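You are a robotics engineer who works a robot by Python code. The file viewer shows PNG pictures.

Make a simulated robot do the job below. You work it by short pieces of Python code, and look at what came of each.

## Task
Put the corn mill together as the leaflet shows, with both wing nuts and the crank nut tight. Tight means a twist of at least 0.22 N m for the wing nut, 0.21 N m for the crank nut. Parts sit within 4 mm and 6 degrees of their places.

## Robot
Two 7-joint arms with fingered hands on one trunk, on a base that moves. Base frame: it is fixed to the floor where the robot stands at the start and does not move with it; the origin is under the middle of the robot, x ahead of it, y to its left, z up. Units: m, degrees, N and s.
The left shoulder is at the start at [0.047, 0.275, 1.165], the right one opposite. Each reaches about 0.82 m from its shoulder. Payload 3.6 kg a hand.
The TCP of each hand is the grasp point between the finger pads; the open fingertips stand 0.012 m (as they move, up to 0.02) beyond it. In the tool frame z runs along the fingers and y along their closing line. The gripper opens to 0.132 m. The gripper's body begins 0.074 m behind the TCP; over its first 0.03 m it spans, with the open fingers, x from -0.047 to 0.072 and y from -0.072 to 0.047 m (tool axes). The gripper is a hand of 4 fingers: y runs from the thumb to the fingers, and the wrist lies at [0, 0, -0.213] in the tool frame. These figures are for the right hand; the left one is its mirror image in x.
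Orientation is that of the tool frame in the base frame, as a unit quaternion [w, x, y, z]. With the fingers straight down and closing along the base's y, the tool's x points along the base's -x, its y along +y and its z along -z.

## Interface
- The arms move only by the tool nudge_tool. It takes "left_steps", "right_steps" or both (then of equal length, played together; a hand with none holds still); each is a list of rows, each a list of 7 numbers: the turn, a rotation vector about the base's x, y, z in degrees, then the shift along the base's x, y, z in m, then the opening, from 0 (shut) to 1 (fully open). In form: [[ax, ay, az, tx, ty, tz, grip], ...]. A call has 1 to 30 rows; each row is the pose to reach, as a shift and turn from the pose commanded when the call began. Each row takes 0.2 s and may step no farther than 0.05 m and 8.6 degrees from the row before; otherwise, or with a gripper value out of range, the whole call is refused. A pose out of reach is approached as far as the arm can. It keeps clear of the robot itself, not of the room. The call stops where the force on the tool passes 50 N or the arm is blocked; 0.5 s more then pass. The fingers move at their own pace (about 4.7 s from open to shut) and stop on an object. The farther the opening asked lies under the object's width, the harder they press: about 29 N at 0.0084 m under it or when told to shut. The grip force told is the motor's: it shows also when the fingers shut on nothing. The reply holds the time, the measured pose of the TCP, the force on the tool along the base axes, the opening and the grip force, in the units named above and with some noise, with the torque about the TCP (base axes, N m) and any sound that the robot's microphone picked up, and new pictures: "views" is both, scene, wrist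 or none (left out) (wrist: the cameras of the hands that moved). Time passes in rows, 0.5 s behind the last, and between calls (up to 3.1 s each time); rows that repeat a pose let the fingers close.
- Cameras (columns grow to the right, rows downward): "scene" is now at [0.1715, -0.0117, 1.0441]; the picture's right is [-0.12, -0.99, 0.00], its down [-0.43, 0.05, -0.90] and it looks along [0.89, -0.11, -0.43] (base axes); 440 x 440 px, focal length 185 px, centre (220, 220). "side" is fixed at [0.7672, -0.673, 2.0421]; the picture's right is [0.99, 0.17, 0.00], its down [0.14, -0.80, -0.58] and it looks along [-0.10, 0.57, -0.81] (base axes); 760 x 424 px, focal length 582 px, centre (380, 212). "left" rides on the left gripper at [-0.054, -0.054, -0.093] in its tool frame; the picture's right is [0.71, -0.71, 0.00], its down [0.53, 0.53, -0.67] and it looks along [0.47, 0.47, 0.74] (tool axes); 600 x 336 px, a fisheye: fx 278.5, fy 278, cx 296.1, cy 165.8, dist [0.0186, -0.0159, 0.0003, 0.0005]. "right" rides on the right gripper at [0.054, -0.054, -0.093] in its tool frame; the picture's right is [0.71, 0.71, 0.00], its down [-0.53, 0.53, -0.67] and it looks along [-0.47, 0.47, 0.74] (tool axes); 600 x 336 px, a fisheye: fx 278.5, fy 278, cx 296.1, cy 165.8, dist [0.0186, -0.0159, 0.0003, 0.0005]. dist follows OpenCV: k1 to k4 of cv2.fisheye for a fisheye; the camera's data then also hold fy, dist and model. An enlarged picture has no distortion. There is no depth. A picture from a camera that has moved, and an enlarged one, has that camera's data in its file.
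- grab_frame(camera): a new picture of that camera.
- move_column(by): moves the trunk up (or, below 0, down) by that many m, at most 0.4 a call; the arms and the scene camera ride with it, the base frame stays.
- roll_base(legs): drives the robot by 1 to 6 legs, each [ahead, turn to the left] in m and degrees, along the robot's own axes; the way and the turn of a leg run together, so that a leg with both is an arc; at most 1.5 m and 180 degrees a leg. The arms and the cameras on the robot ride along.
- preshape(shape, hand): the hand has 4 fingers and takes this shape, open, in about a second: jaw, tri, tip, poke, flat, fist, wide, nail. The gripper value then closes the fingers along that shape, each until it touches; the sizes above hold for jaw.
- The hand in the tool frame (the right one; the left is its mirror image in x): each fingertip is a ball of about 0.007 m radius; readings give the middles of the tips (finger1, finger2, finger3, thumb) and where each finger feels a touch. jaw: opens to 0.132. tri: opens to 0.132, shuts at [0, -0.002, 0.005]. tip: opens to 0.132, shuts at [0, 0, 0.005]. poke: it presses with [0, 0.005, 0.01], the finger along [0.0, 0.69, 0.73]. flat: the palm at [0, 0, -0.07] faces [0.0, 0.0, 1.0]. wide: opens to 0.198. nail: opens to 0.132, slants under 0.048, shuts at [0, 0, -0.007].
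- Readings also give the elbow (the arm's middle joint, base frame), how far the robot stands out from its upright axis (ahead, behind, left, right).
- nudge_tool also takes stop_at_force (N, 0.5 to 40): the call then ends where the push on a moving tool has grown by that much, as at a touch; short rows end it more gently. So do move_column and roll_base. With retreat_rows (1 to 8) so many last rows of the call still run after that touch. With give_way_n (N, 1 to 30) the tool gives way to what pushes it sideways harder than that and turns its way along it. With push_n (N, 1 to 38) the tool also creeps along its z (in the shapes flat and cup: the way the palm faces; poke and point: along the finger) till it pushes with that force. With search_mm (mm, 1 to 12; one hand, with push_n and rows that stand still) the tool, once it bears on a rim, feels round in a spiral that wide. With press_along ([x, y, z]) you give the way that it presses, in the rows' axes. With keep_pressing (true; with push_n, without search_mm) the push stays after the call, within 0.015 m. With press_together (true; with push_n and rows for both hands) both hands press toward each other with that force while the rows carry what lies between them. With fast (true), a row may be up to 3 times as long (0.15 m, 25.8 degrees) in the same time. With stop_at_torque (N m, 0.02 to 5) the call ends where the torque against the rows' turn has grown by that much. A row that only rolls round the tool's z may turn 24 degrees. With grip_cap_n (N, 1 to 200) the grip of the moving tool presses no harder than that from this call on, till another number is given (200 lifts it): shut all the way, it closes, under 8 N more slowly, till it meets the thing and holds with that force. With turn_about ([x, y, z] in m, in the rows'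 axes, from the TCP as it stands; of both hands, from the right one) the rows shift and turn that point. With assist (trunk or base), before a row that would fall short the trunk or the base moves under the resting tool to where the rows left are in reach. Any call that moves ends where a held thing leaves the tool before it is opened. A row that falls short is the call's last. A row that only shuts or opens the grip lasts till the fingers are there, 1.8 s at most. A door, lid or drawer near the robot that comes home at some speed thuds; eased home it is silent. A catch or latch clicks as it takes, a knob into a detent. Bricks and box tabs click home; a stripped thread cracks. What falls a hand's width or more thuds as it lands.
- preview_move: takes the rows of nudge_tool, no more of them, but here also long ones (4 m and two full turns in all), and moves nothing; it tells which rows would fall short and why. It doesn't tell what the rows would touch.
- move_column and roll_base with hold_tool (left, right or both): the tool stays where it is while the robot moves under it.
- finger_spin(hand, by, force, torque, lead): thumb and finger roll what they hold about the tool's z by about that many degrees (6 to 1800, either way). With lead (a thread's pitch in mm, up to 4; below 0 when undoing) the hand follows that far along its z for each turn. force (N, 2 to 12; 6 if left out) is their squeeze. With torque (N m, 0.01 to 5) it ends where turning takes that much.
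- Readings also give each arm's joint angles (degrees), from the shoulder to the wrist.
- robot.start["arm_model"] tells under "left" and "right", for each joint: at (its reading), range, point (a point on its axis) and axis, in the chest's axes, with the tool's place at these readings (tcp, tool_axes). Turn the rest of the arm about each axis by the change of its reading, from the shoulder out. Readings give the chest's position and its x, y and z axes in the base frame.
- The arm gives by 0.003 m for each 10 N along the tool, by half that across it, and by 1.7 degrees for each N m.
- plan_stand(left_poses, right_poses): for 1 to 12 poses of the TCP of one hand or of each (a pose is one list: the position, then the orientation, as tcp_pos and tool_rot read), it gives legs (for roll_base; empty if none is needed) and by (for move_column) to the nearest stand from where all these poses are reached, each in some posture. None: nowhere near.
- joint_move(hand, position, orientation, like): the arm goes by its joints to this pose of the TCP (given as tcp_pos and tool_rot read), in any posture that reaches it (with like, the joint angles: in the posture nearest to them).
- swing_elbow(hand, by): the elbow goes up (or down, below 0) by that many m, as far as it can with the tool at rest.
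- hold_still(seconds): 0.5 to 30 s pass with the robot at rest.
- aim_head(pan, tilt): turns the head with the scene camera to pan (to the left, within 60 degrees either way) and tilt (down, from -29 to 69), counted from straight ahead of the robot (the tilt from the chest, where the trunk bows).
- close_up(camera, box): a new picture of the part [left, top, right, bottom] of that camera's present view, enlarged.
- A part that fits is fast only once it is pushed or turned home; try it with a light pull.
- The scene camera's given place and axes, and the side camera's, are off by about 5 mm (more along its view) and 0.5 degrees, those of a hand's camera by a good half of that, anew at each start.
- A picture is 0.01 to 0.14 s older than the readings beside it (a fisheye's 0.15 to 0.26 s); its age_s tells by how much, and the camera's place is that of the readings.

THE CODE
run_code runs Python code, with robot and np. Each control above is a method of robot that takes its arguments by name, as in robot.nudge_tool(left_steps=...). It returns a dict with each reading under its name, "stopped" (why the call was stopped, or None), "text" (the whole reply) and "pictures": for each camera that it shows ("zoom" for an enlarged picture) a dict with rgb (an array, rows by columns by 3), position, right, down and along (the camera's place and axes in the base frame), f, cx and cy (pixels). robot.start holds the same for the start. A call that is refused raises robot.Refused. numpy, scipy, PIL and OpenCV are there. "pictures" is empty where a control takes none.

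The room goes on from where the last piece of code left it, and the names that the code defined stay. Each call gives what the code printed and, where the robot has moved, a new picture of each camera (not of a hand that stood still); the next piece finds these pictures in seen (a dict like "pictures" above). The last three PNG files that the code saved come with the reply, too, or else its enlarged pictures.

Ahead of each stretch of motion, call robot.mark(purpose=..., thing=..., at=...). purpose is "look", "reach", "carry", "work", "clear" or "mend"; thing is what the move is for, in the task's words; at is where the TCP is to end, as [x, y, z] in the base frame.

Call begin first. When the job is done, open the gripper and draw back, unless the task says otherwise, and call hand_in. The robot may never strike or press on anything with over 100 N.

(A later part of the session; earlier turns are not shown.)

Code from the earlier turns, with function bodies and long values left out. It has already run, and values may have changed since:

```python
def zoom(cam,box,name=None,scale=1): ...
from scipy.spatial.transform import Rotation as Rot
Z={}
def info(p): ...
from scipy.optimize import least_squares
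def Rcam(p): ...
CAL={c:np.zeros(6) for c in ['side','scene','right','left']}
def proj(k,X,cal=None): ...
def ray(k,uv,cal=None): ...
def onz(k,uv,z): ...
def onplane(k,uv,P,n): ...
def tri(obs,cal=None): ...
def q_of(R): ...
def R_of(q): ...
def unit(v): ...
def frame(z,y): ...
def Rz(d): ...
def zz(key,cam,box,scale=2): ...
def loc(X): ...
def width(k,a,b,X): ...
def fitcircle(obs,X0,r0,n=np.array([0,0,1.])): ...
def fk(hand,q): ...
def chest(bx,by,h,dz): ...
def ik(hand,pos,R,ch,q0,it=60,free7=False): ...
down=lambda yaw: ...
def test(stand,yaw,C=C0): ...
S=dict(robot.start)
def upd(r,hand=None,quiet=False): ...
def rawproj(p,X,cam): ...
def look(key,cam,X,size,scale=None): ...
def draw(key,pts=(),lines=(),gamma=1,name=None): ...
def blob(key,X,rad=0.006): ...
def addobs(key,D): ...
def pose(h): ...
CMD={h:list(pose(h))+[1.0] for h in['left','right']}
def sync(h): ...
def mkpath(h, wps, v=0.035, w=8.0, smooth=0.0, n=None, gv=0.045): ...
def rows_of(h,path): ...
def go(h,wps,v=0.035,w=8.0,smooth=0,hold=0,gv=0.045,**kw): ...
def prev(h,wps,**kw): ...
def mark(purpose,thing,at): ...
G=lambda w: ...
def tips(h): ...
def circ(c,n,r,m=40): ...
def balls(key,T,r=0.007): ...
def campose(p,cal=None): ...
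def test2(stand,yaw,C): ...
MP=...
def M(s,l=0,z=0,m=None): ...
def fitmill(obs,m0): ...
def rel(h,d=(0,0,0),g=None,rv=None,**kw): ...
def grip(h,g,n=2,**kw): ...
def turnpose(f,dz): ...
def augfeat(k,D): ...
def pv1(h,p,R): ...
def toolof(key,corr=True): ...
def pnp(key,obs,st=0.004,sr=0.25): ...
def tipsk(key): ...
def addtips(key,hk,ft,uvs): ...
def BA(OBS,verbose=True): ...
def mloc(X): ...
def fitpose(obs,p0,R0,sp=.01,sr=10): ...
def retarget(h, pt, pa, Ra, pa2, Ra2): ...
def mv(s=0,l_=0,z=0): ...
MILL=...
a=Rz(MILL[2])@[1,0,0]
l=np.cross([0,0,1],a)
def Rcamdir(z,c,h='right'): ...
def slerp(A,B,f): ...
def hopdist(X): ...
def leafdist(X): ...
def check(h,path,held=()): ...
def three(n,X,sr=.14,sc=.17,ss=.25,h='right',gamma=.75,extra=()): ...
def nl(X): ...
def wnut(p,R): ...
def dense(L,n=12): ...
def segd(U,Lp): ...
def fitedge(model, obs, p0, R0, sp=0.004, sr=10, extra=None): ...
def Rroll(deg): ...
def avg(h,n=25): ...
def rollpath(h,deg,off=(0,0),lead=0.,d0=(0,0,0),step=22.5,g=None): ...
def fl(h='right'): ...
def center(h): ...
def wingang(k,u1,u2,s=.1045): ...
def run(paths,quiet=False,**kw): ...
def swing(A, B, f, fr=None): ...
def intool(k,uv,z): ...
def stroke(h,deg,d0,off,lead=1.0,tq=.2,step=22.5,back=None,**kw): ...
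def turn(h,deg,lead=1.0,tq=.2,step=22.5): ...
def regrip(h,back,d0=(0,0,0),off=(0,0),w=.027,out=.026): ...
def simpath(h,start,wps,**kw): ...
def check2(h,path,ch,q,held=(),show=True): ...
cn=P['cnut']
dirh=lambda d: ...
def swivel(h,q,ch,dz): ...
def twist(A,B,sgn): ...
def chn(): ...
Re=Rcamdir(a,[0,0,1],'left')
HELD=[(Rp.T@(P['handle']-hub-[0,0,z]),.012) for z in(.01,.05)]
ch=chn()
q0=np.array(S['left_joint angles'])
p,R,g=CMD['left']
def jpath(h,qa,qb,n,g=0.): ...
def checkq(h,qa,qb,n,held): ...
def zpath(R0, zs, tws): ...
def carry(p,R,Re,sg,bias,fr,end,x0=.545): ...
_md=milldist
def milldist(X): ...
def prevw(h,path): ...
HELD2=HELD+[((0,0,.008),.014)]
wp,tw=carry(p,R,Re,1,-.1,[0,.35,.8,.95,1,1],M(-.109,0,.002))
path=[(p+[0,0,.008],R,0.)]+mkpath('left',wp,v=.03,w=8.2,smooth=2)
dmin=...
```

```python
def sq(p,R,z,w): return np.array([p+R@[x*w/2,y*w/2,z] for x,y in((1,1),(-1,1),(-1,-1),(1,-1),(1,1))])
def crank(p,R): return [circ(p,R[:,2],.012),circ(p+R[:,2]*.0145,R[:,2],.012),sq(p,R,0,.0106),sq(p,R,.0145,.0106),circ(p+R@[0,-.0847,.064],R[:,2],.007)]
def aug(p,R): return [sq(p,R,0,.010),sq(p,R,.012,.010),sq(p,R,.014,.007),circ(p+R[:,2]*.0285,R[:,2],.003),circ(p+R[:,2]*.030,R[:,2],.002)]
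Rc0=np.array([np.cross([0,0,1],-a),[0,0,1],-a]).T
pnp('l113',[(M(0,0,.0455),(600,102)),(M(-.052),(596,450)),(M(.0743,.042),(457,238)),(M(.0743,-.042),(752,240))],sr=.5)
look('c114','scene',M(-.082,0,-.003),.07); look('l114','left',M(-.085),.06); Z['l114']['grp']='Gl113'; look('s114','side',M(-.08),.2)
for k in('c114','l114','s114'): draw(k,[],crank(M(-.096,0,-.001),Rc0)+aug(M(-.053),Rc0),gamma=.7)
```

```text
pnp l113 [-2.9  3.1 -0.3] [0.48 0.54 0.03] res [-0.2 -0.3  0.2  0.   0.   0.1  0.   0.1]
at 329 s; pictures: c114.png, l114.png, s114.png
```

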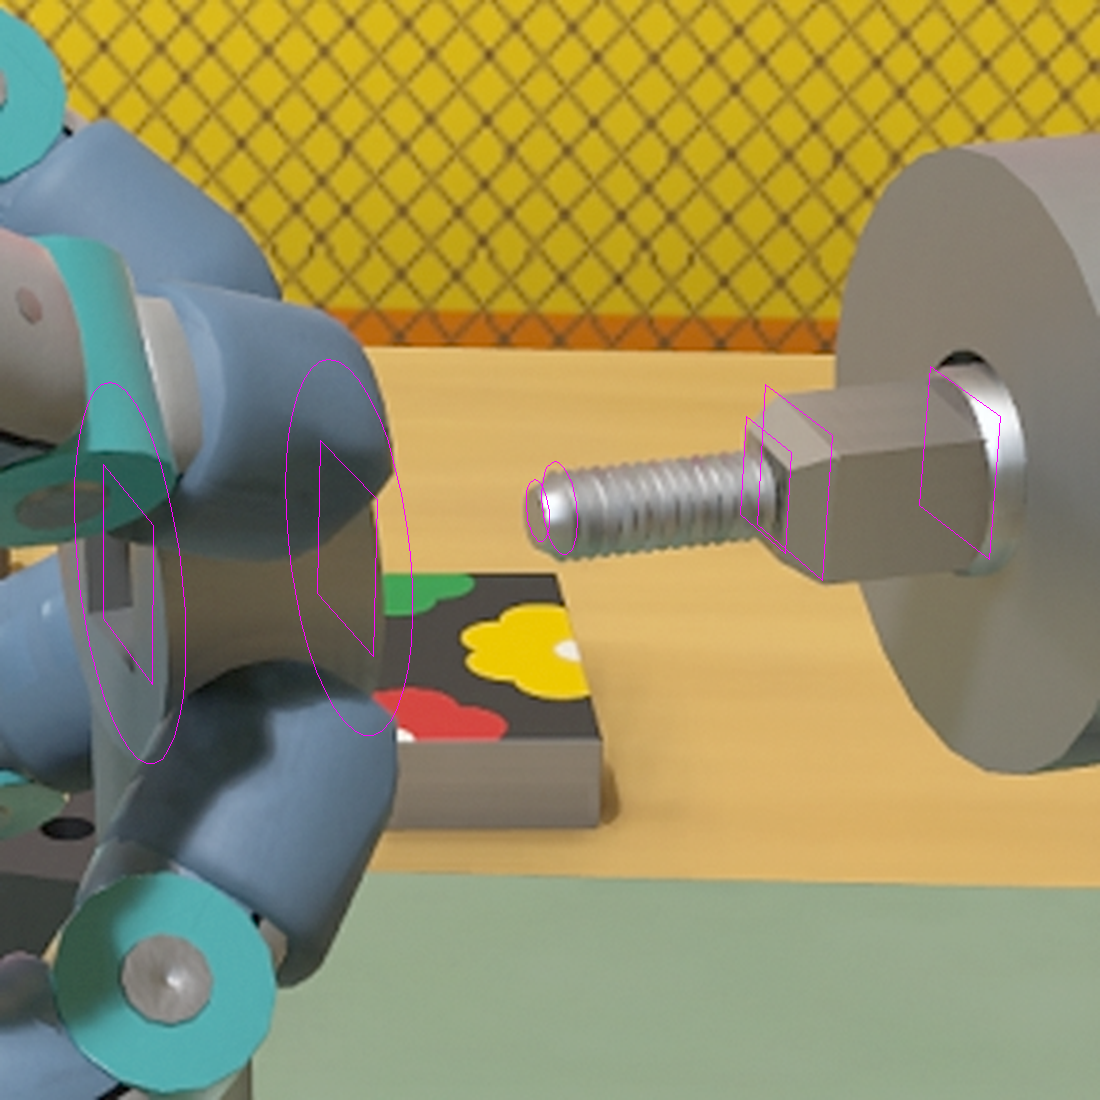

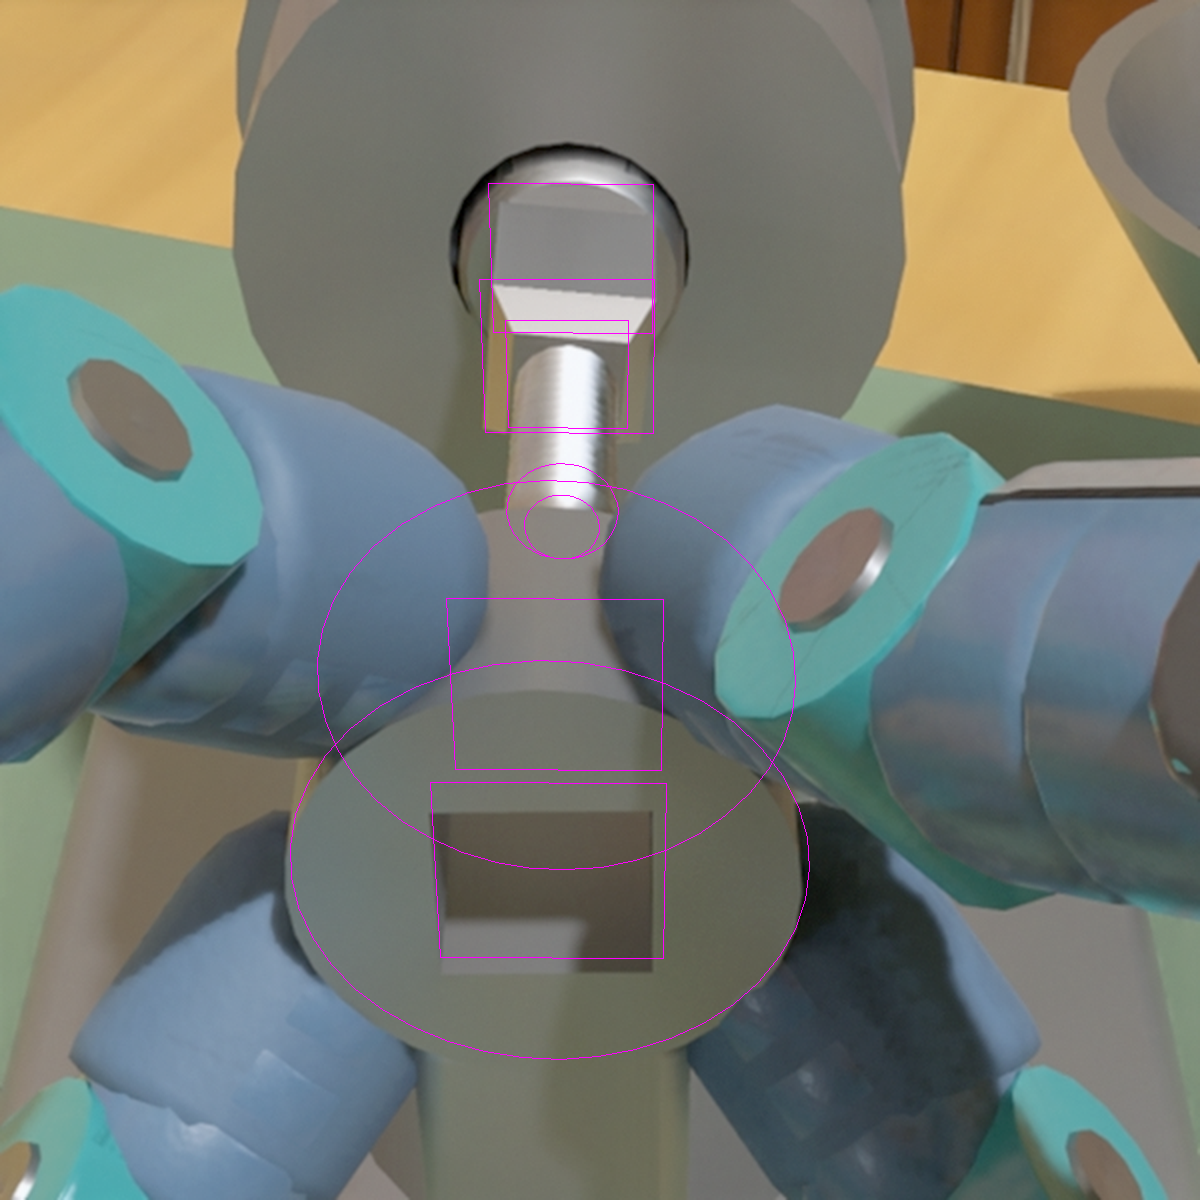

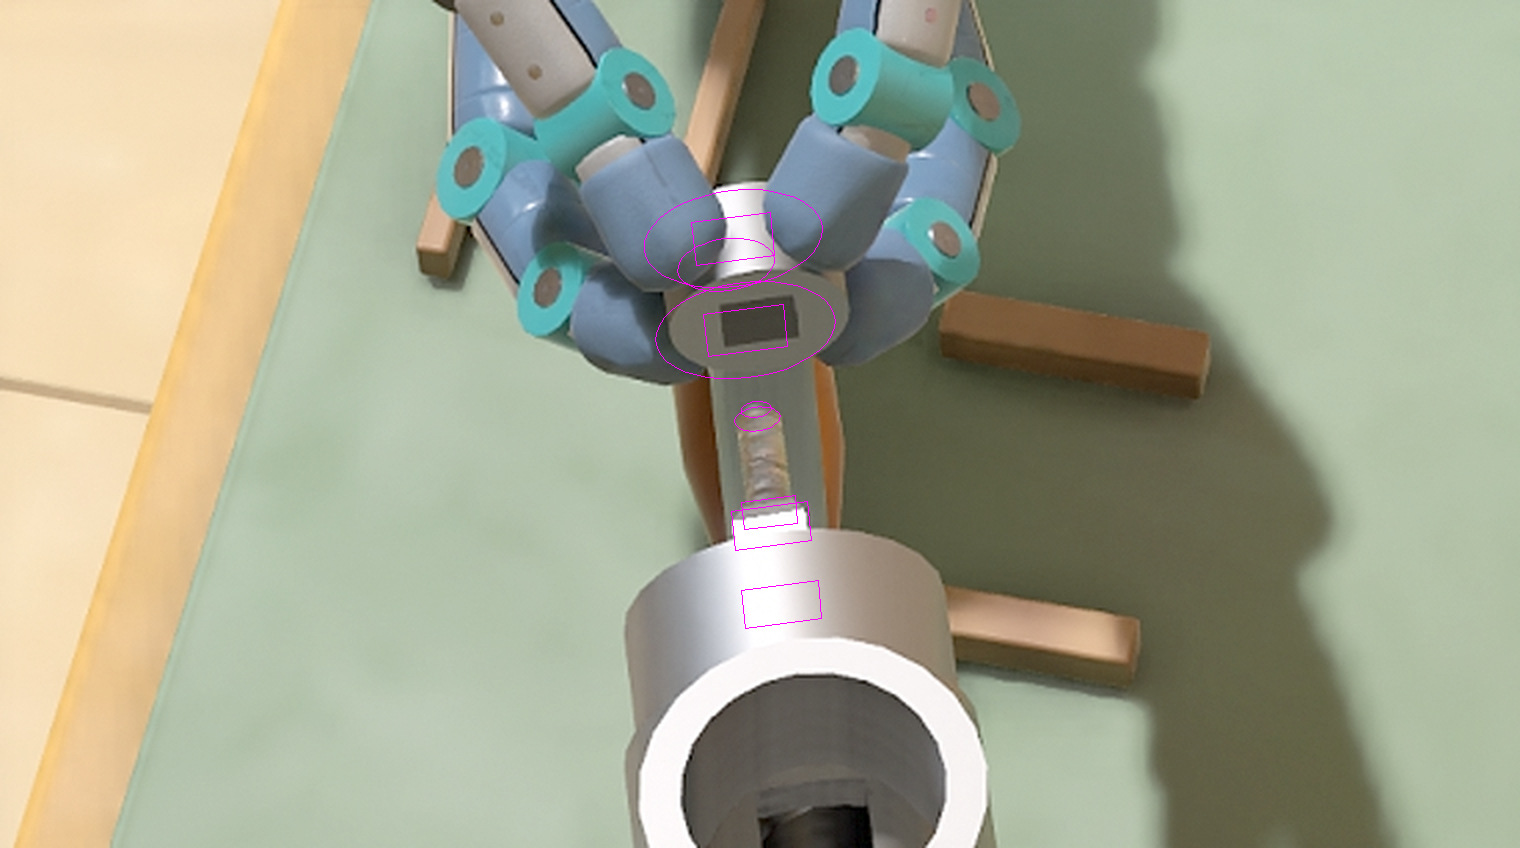

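```python
w=.0047; h_=.005
oa=[('l114',(-w,w,.012),(493,285)),('l114',(w,w,.012),(654,298)),('l114',(-.0034,.0034,.0145),(513,333)),('l114',(.0034,.0034,.0145),(631,343)),('l114',(-w,w,.001),(499,203)),('l114',(w,w,.001),(652,215)),
    ('c114',(w,w,.012),(838,458)),('c114',(w,-w,.012),(823,582)),('c114',(-w,w,.012),(776,396)),('c114',(w,w,.001),(985,441)),('c114',(0,0,.030),(533,517)),('s114',(w,w,.012),(734,517)),('s114',(-w,w,.012),(805,507)),('s114',(0,0,.0285),(761,420))]
oc=[('s114',(h_,h_,0),(720,305)),('s114',(-h_,h_,0),(794,296)),('s114',(-h_,-h_,0),(798,337)),('s114',(h_,-h_,0),(723,347)),
    ('l114',(-h_,h_,.0142),(433,813)),('l114',(h_,h_,.0142),(653,811)),('l114',(h_,-h_,.0142),(653,972)),('l114',(-h_,-h_,.0142),(442,974)),
    ('c114',(h_,-h_,.0142),(134,672)),('c114',(-h_,-h_,.0142),(87,613)),('c113',(0,-.0847,.064),(97,911)),('l113',(0,-.0847,.0142),(599,972))]
om=[(M(0,0,.0455),(600,102)),(M(-.052),(596,450)),(M(.0743,.042),(457,238)),(M(.0743,-.042),(752,240))]
def jfit():
    def un(x): return (M(-.053)+x[:3],Rot.from_rotvec(x[3:6]).as_matrix()@Rc0),(M(-.096)+x[6:9],Rot.from_rotvec(x[9:12]).as_matrix()@Rc0)
    def f(x):
        cal=dict(CAL); cal['Gl113']=x[12:]; (pa,Ra),(pc,Rc)=un(x); r=[]
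        for k,X,uv in [(k,pa+Ra@np.array(q),uv) for k,q,uv in oa]+[(k,pc+Rc@np.array(q),uv) for k,q,uv in oc]+[('l113',X,uv) for X,uv in om]:
            r.append((proj(k,X,cal)-uv)/Z[k]['scale']/Z[k]['f']*np.dot(X-Z[k]['position'],Z[k]['along'])/.00025)
        return np.concatenate(r+[np.cross(Ra[:,2],-a)/np.radians(.5),x[12:15]/.004,x[15:]/np.radians(.5)])
    s=least_squares(f,np.r_[np.zeros(12),CAL['Gl113']],x_scale=.001,loss='soft_l1'); CAL['Gl113']=s.x[12:]; print(np.round(s.fun[:-9]*.25,1)); print(np.round(s.x[12:15]*1000,1),np.round(np.degrees(s.x[15:]),2)); return un(s.x)
(pa,Ra),(pc,Rc)=jfit(); B3=np.array([a,l,[0,0,1]])
print('aug',mloc(pa),np.round(B3@np.degrees(Rot.from_matrix(Ra@Rc0.T).as_rotvec()),2)); print('crank',mloc(pc),np.round(B3@np.degrees(Rot.from_matrix(Rc@Rc0.T).as_rotvec()),2))
pt,Rt=toolof('l113'); print(mloc(pt),mloc(CMD['left'][0]))
def crank(p,R): return [circ(p,R[:,2],.012),circ(p+R[:,2]*.0142,R[:,2],.012),sq(p,R,0,.01),sq(p,R,.0142,.01),circ(p+R@[0,-.0847,.064],R[:,2],.007)]
def aug(p,R): return [sq(p,R,0.001,.0094),sq(p,R,.012,.0094),sq(p,R,.0145,.0068),circ(p+R[:,2]*.0285,R[:,2],.003),circ(p+R[:,2]*.030,R[:,2],.002)]
for k in('c114','l114','s114'): draw(k,[],crank(pc,Rc)+aug(pa,Ra),gamma=.7)
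```

```text
[ 0.2  0.3  0.2  0.2  0.2  0.   0.2 -0.1  0.1 -0.   0.2 -0.1 -0.4 -0.3
 -0.4  0.1 -0.3 -0.2  0.1 -0.3  0.4 -0.   0.3  0.3  0.3 -0.1  0.2  0.4
 -0.3  0.  -0.1 -0.1 -0.2 -0.  -0.1 -0.  -0.3 -0.  -0.2 -0.1 -0.2 -0.2
 -0.1 -0.2  0.   0.1  0.   0.   0.1  0.4 -0.2  0.2 -0.1 -0.   0.8  0.1
 -0.   0.1 -0.2 -0.5]
[-1.8  4.   0.9] [ 0.82  0.37 -0.35]
aug [-52.7   0.7  -0.8] [4.94 0.33 0.13]
crank [-97.1   1.7  -0.8] [-0.22 -1.98  0.63]
[-111.9    0.2    2.4] [-109.   -0.    2.]
at 329 s; pictures: c114.png, l114.png, s114.png
```

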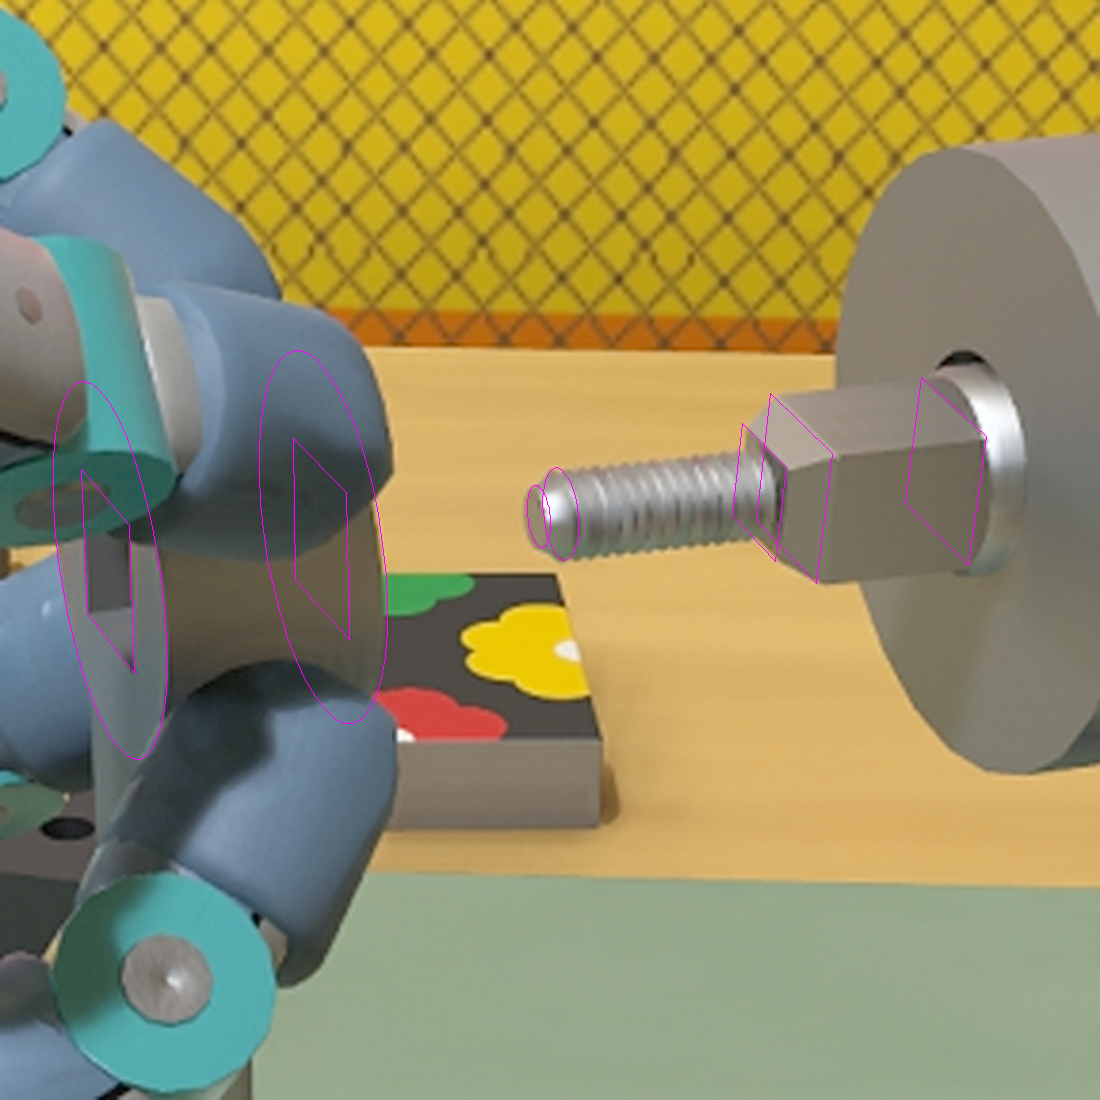

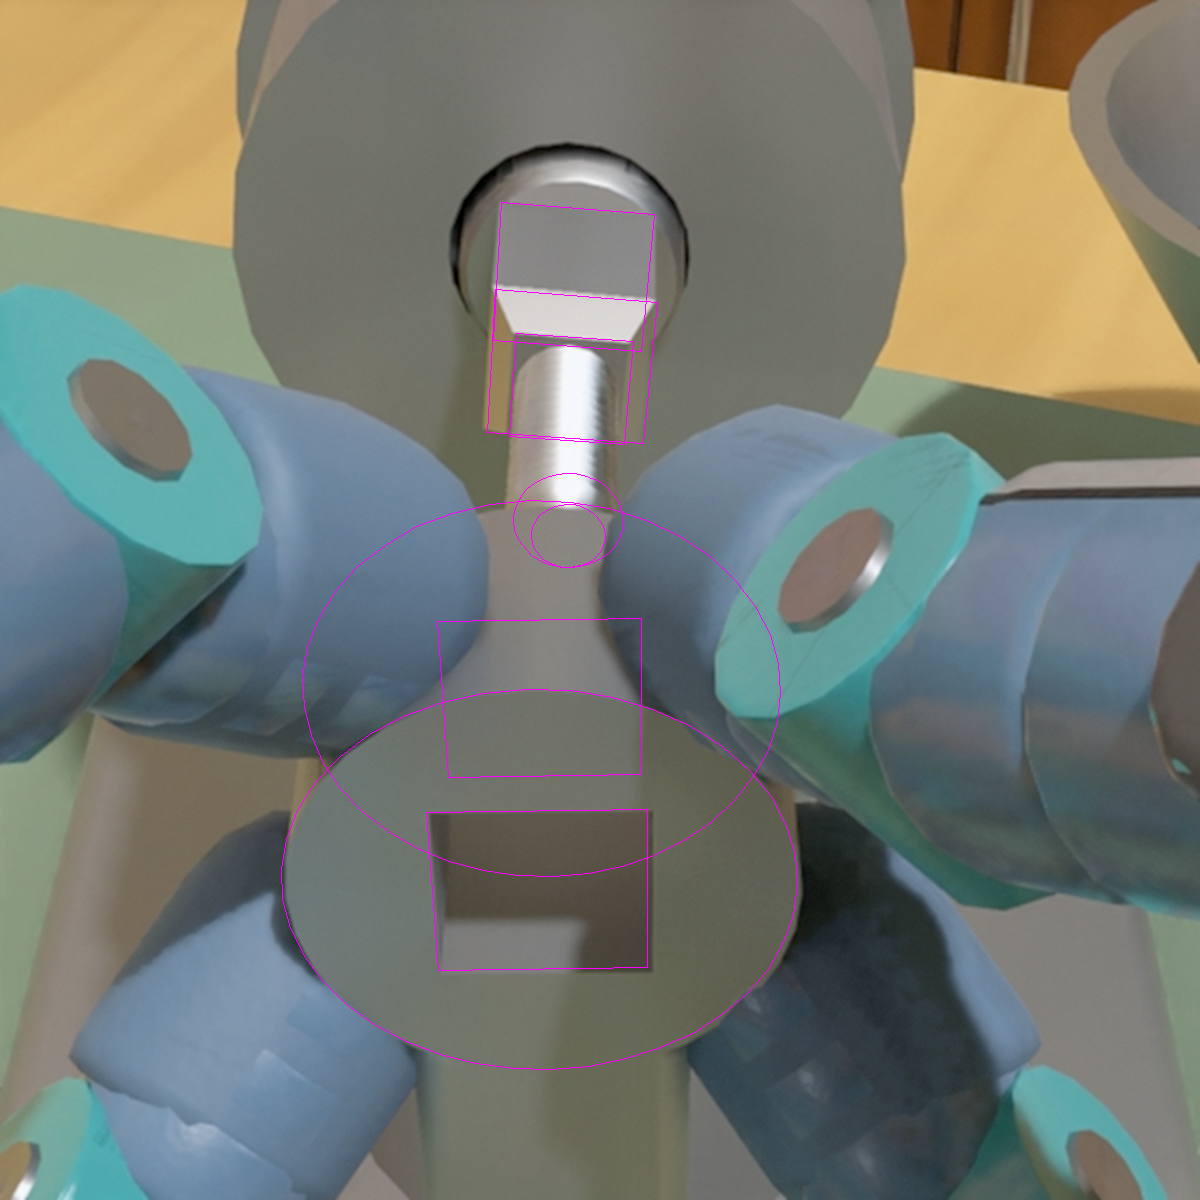

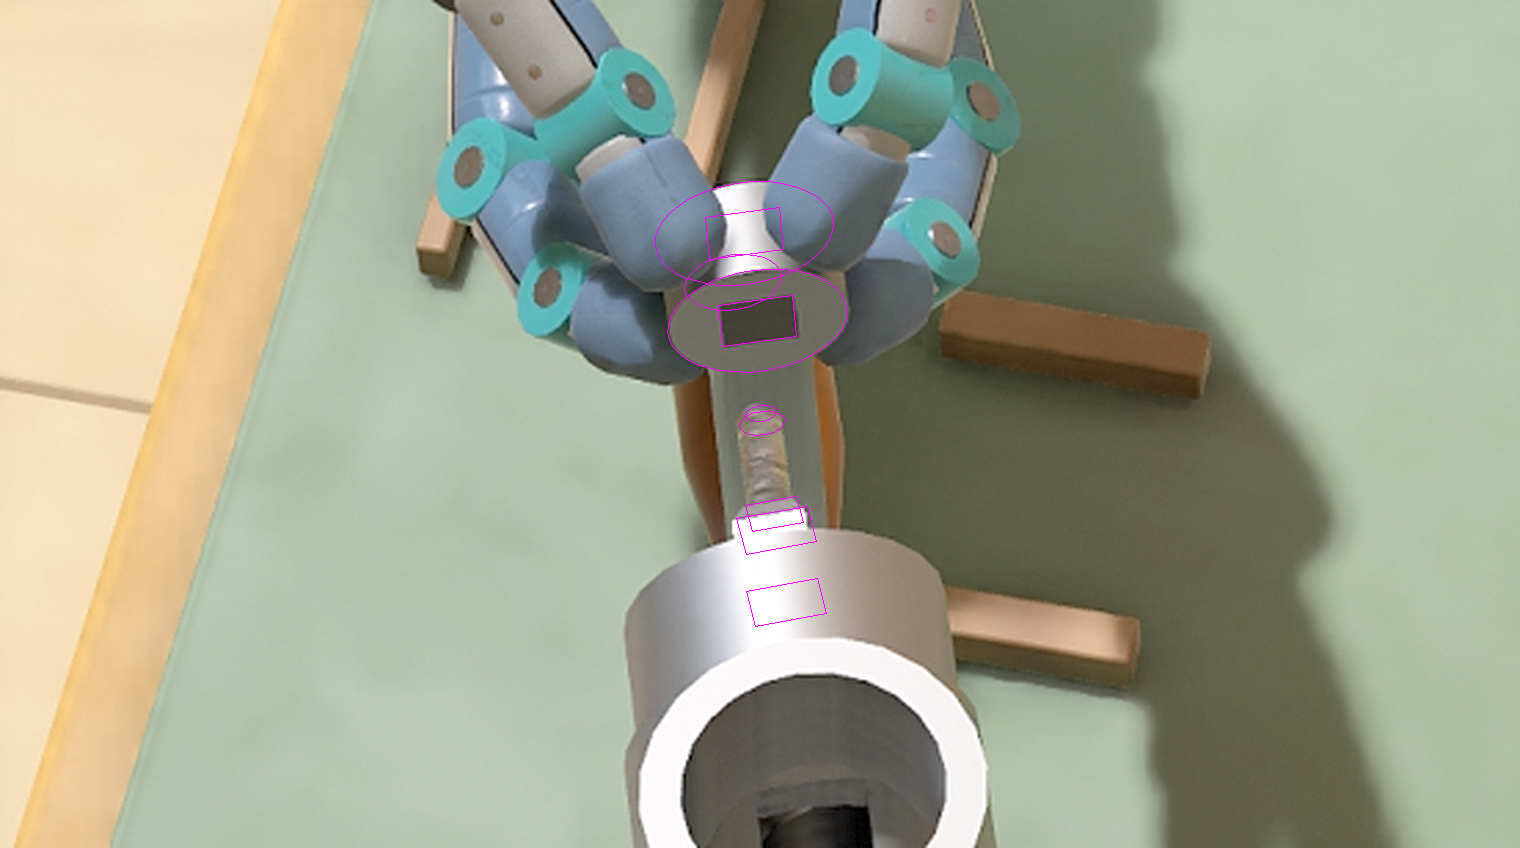

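```python
Rt2=Rot.from_rotvec(np.radians(4.9)*a+np.radians(.15)*l).as_matrix()@Rc0
def cw(s_): x=retarget('left',pt,pc,Rc,M(s_/1000,.0007,-.0008),Rt2); return (x[0],x[1],0.)
path=[cw(s_) for s_ in(-92,-82,-73,-68,-66,-64,-61,-58,-56,-54.5,-53.5,-52.5,-51.5,-50.5)]
if prevw('left',path):
    mark('carry','crank',cw(-53.7)[0])
    before=np.array(S['left_tcp_pos'])
    r=run({'left':path},stop_at_force=4); fl('left'); print(mloc(S['left_tcp_pos'])-mloc(before))
    look('c115','scene',M(-.07,0,-.003),.09); look('l115','left',M(-.065),.06); look('s115','side',M(-.06),.25)
    for k in('c115','l115','s115'): draw(k,[],aug(pa,Ra) if k[0]!='l' else [],gamma=.7)
```

```text
every row is in reach
left joints allow a turn about the tool's z of: [150.0, -250.0] | stopped in row 13 (left hand): the force on the tool changed by as much as was asked; the commanded pose now lies on the row's line, as far along as the tool got
left pos [0.5864, -0.0515, 0.9525] rot [0.386, 0.201, 0.69, -0.579] F [-0.7, 0.7, 0.9] T [-0.01, 0.02, -0.03] w 0.0194 gf 29.2 q [27.9, 42.3, -47.9, 120.2, -144.9, 11.6, -37.1] elbow [0.427, 0.4225, 0.9331] {'left_touch': [[-0.0105, 0.001, 0.0037], [0.0012, 0.0139, 0.0041], [0.0135, 0.0007, 0.0043], [0.0015, -0.0098, 0.0041]], "left joints allow a turn about the tool's z of": [150.0, -250.0]}
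STOPPED: stopped in row 13 (left hand): the force on the tool changed by as much as was asked; the commanded pose now lies on the row's line, as far along as the tool got
F(s,l,z) [-0.9 -0.4  0.9] T [-0.02 -0.   -0.03] tips [[-0.0137, 0.0, 0.0035], [-0.0006, 0.0166, 0.0043], [0.0162, -0.0002, 0.0044], [0.0, -0.0137, 0.0036]]
[41.7 -0.9 -0.8]
at 332 s; pictures: scene, left, side, c115.png, l115.png, s115.png
```

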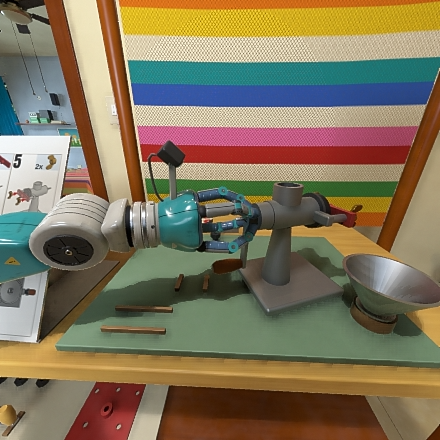

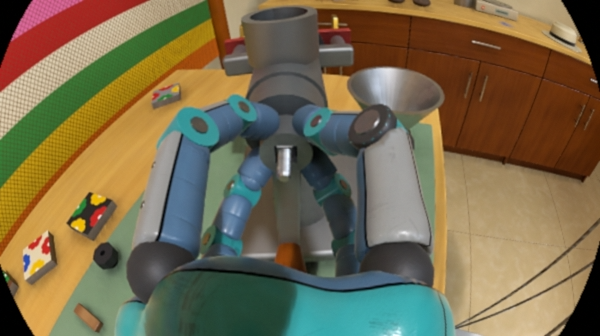

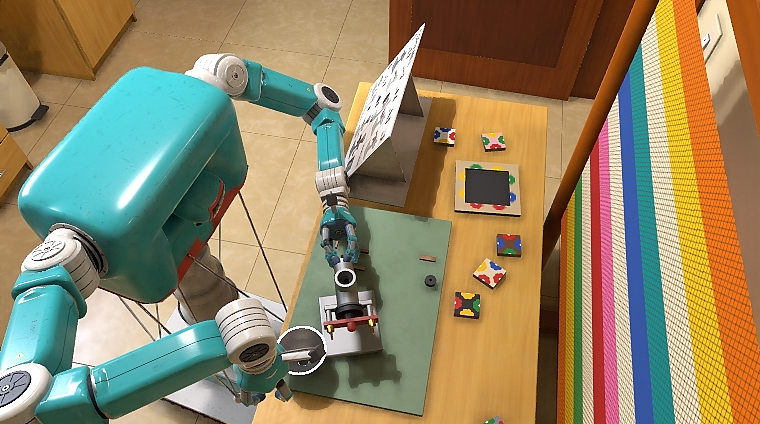

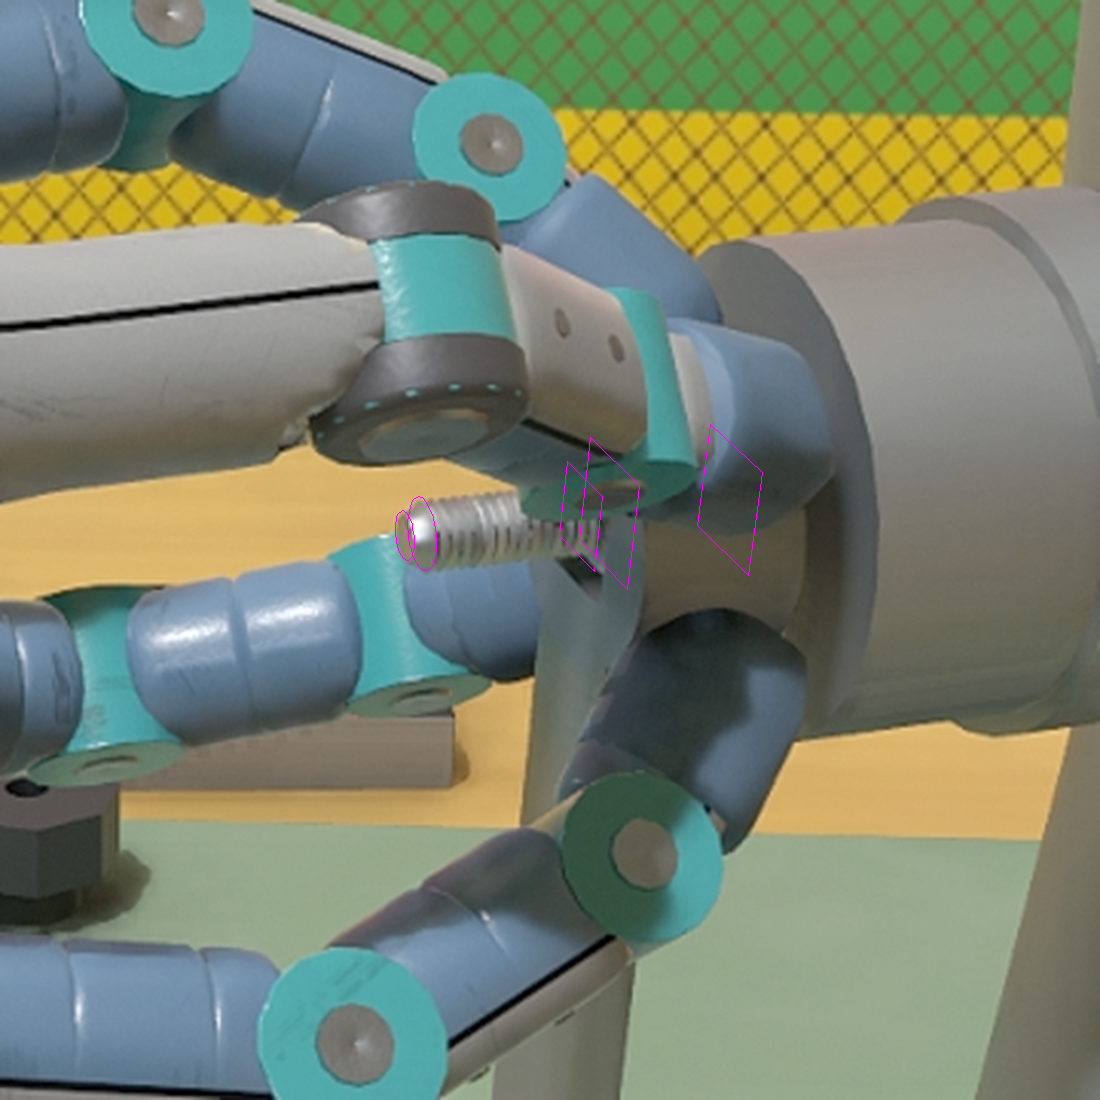

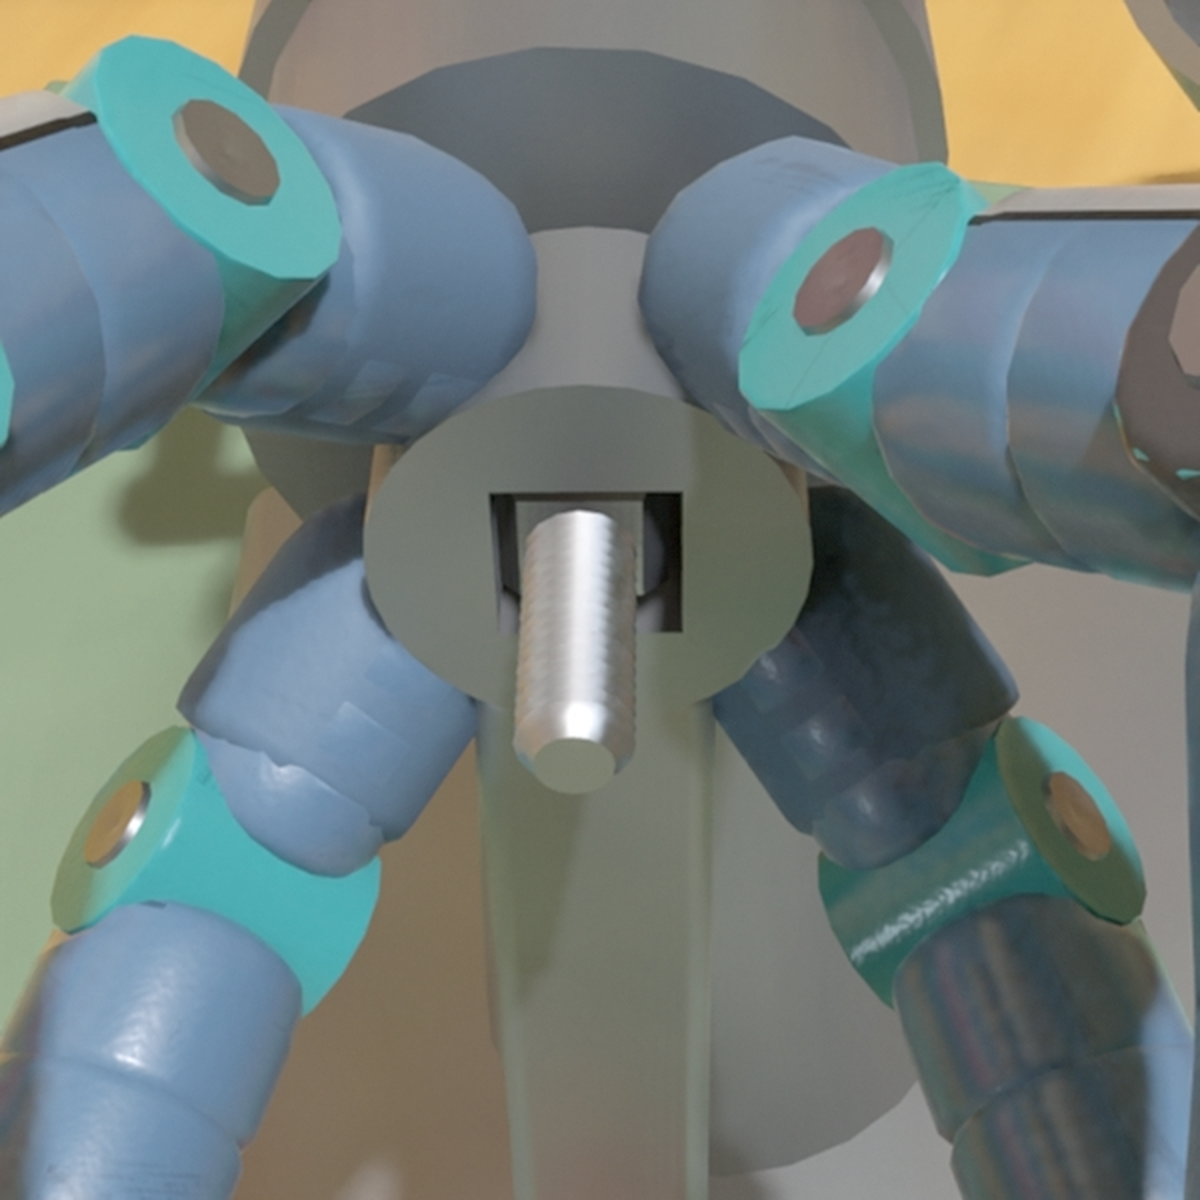

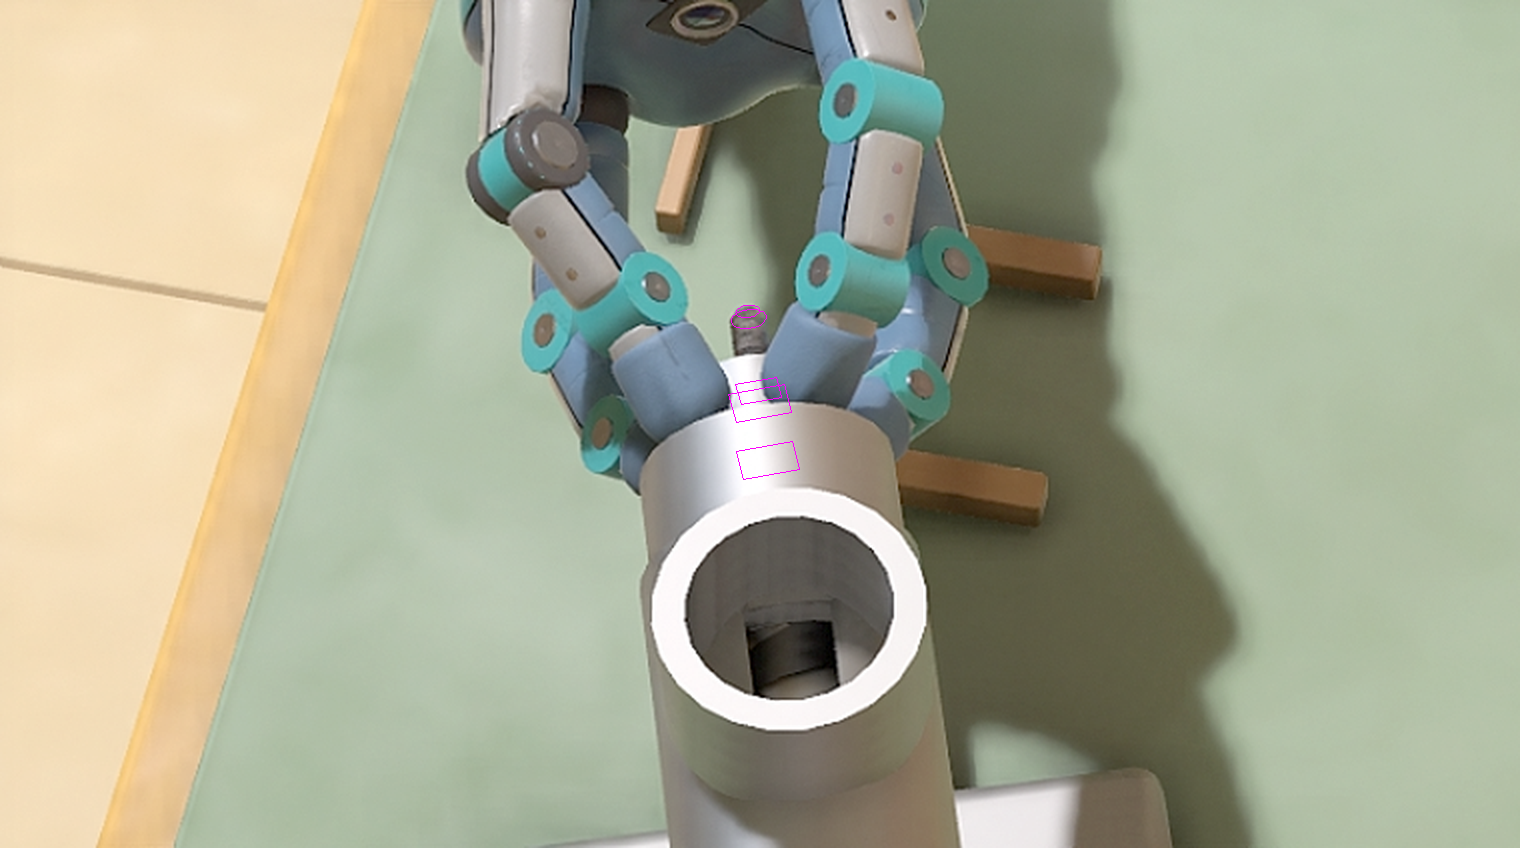

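```python
import inspect
k=look('c1','side',M(-.03,0,-.02),.45)
k=look('c2','scene',M(-.03,0,-.03),.35)
k=look('c3','side',cn,.12)
print(S['left_ft_force'],S['left_ft_torque'],S['left_fingertips'],S['left_width']); fl('left')
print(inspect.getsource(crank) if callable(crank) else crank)
```

```text
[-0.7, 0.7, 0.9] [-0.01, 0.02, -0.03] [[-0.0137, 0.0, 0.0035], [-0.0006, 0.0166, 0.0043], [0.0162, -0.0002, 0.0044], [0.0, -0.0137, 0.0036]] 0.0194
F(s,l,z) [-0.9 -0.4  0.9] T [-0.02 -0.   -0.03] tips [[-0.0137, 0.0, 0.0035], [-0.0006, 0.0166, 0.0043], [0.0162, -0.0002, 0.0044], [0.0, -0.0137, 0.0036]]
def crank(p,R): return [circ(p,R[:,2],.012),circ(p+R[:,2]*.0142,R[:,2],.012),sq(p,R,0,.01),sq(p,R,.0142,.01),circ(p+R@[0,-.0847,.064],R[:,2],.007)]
at 332 s; pictures: c1.png, c2.png, c3.png
```

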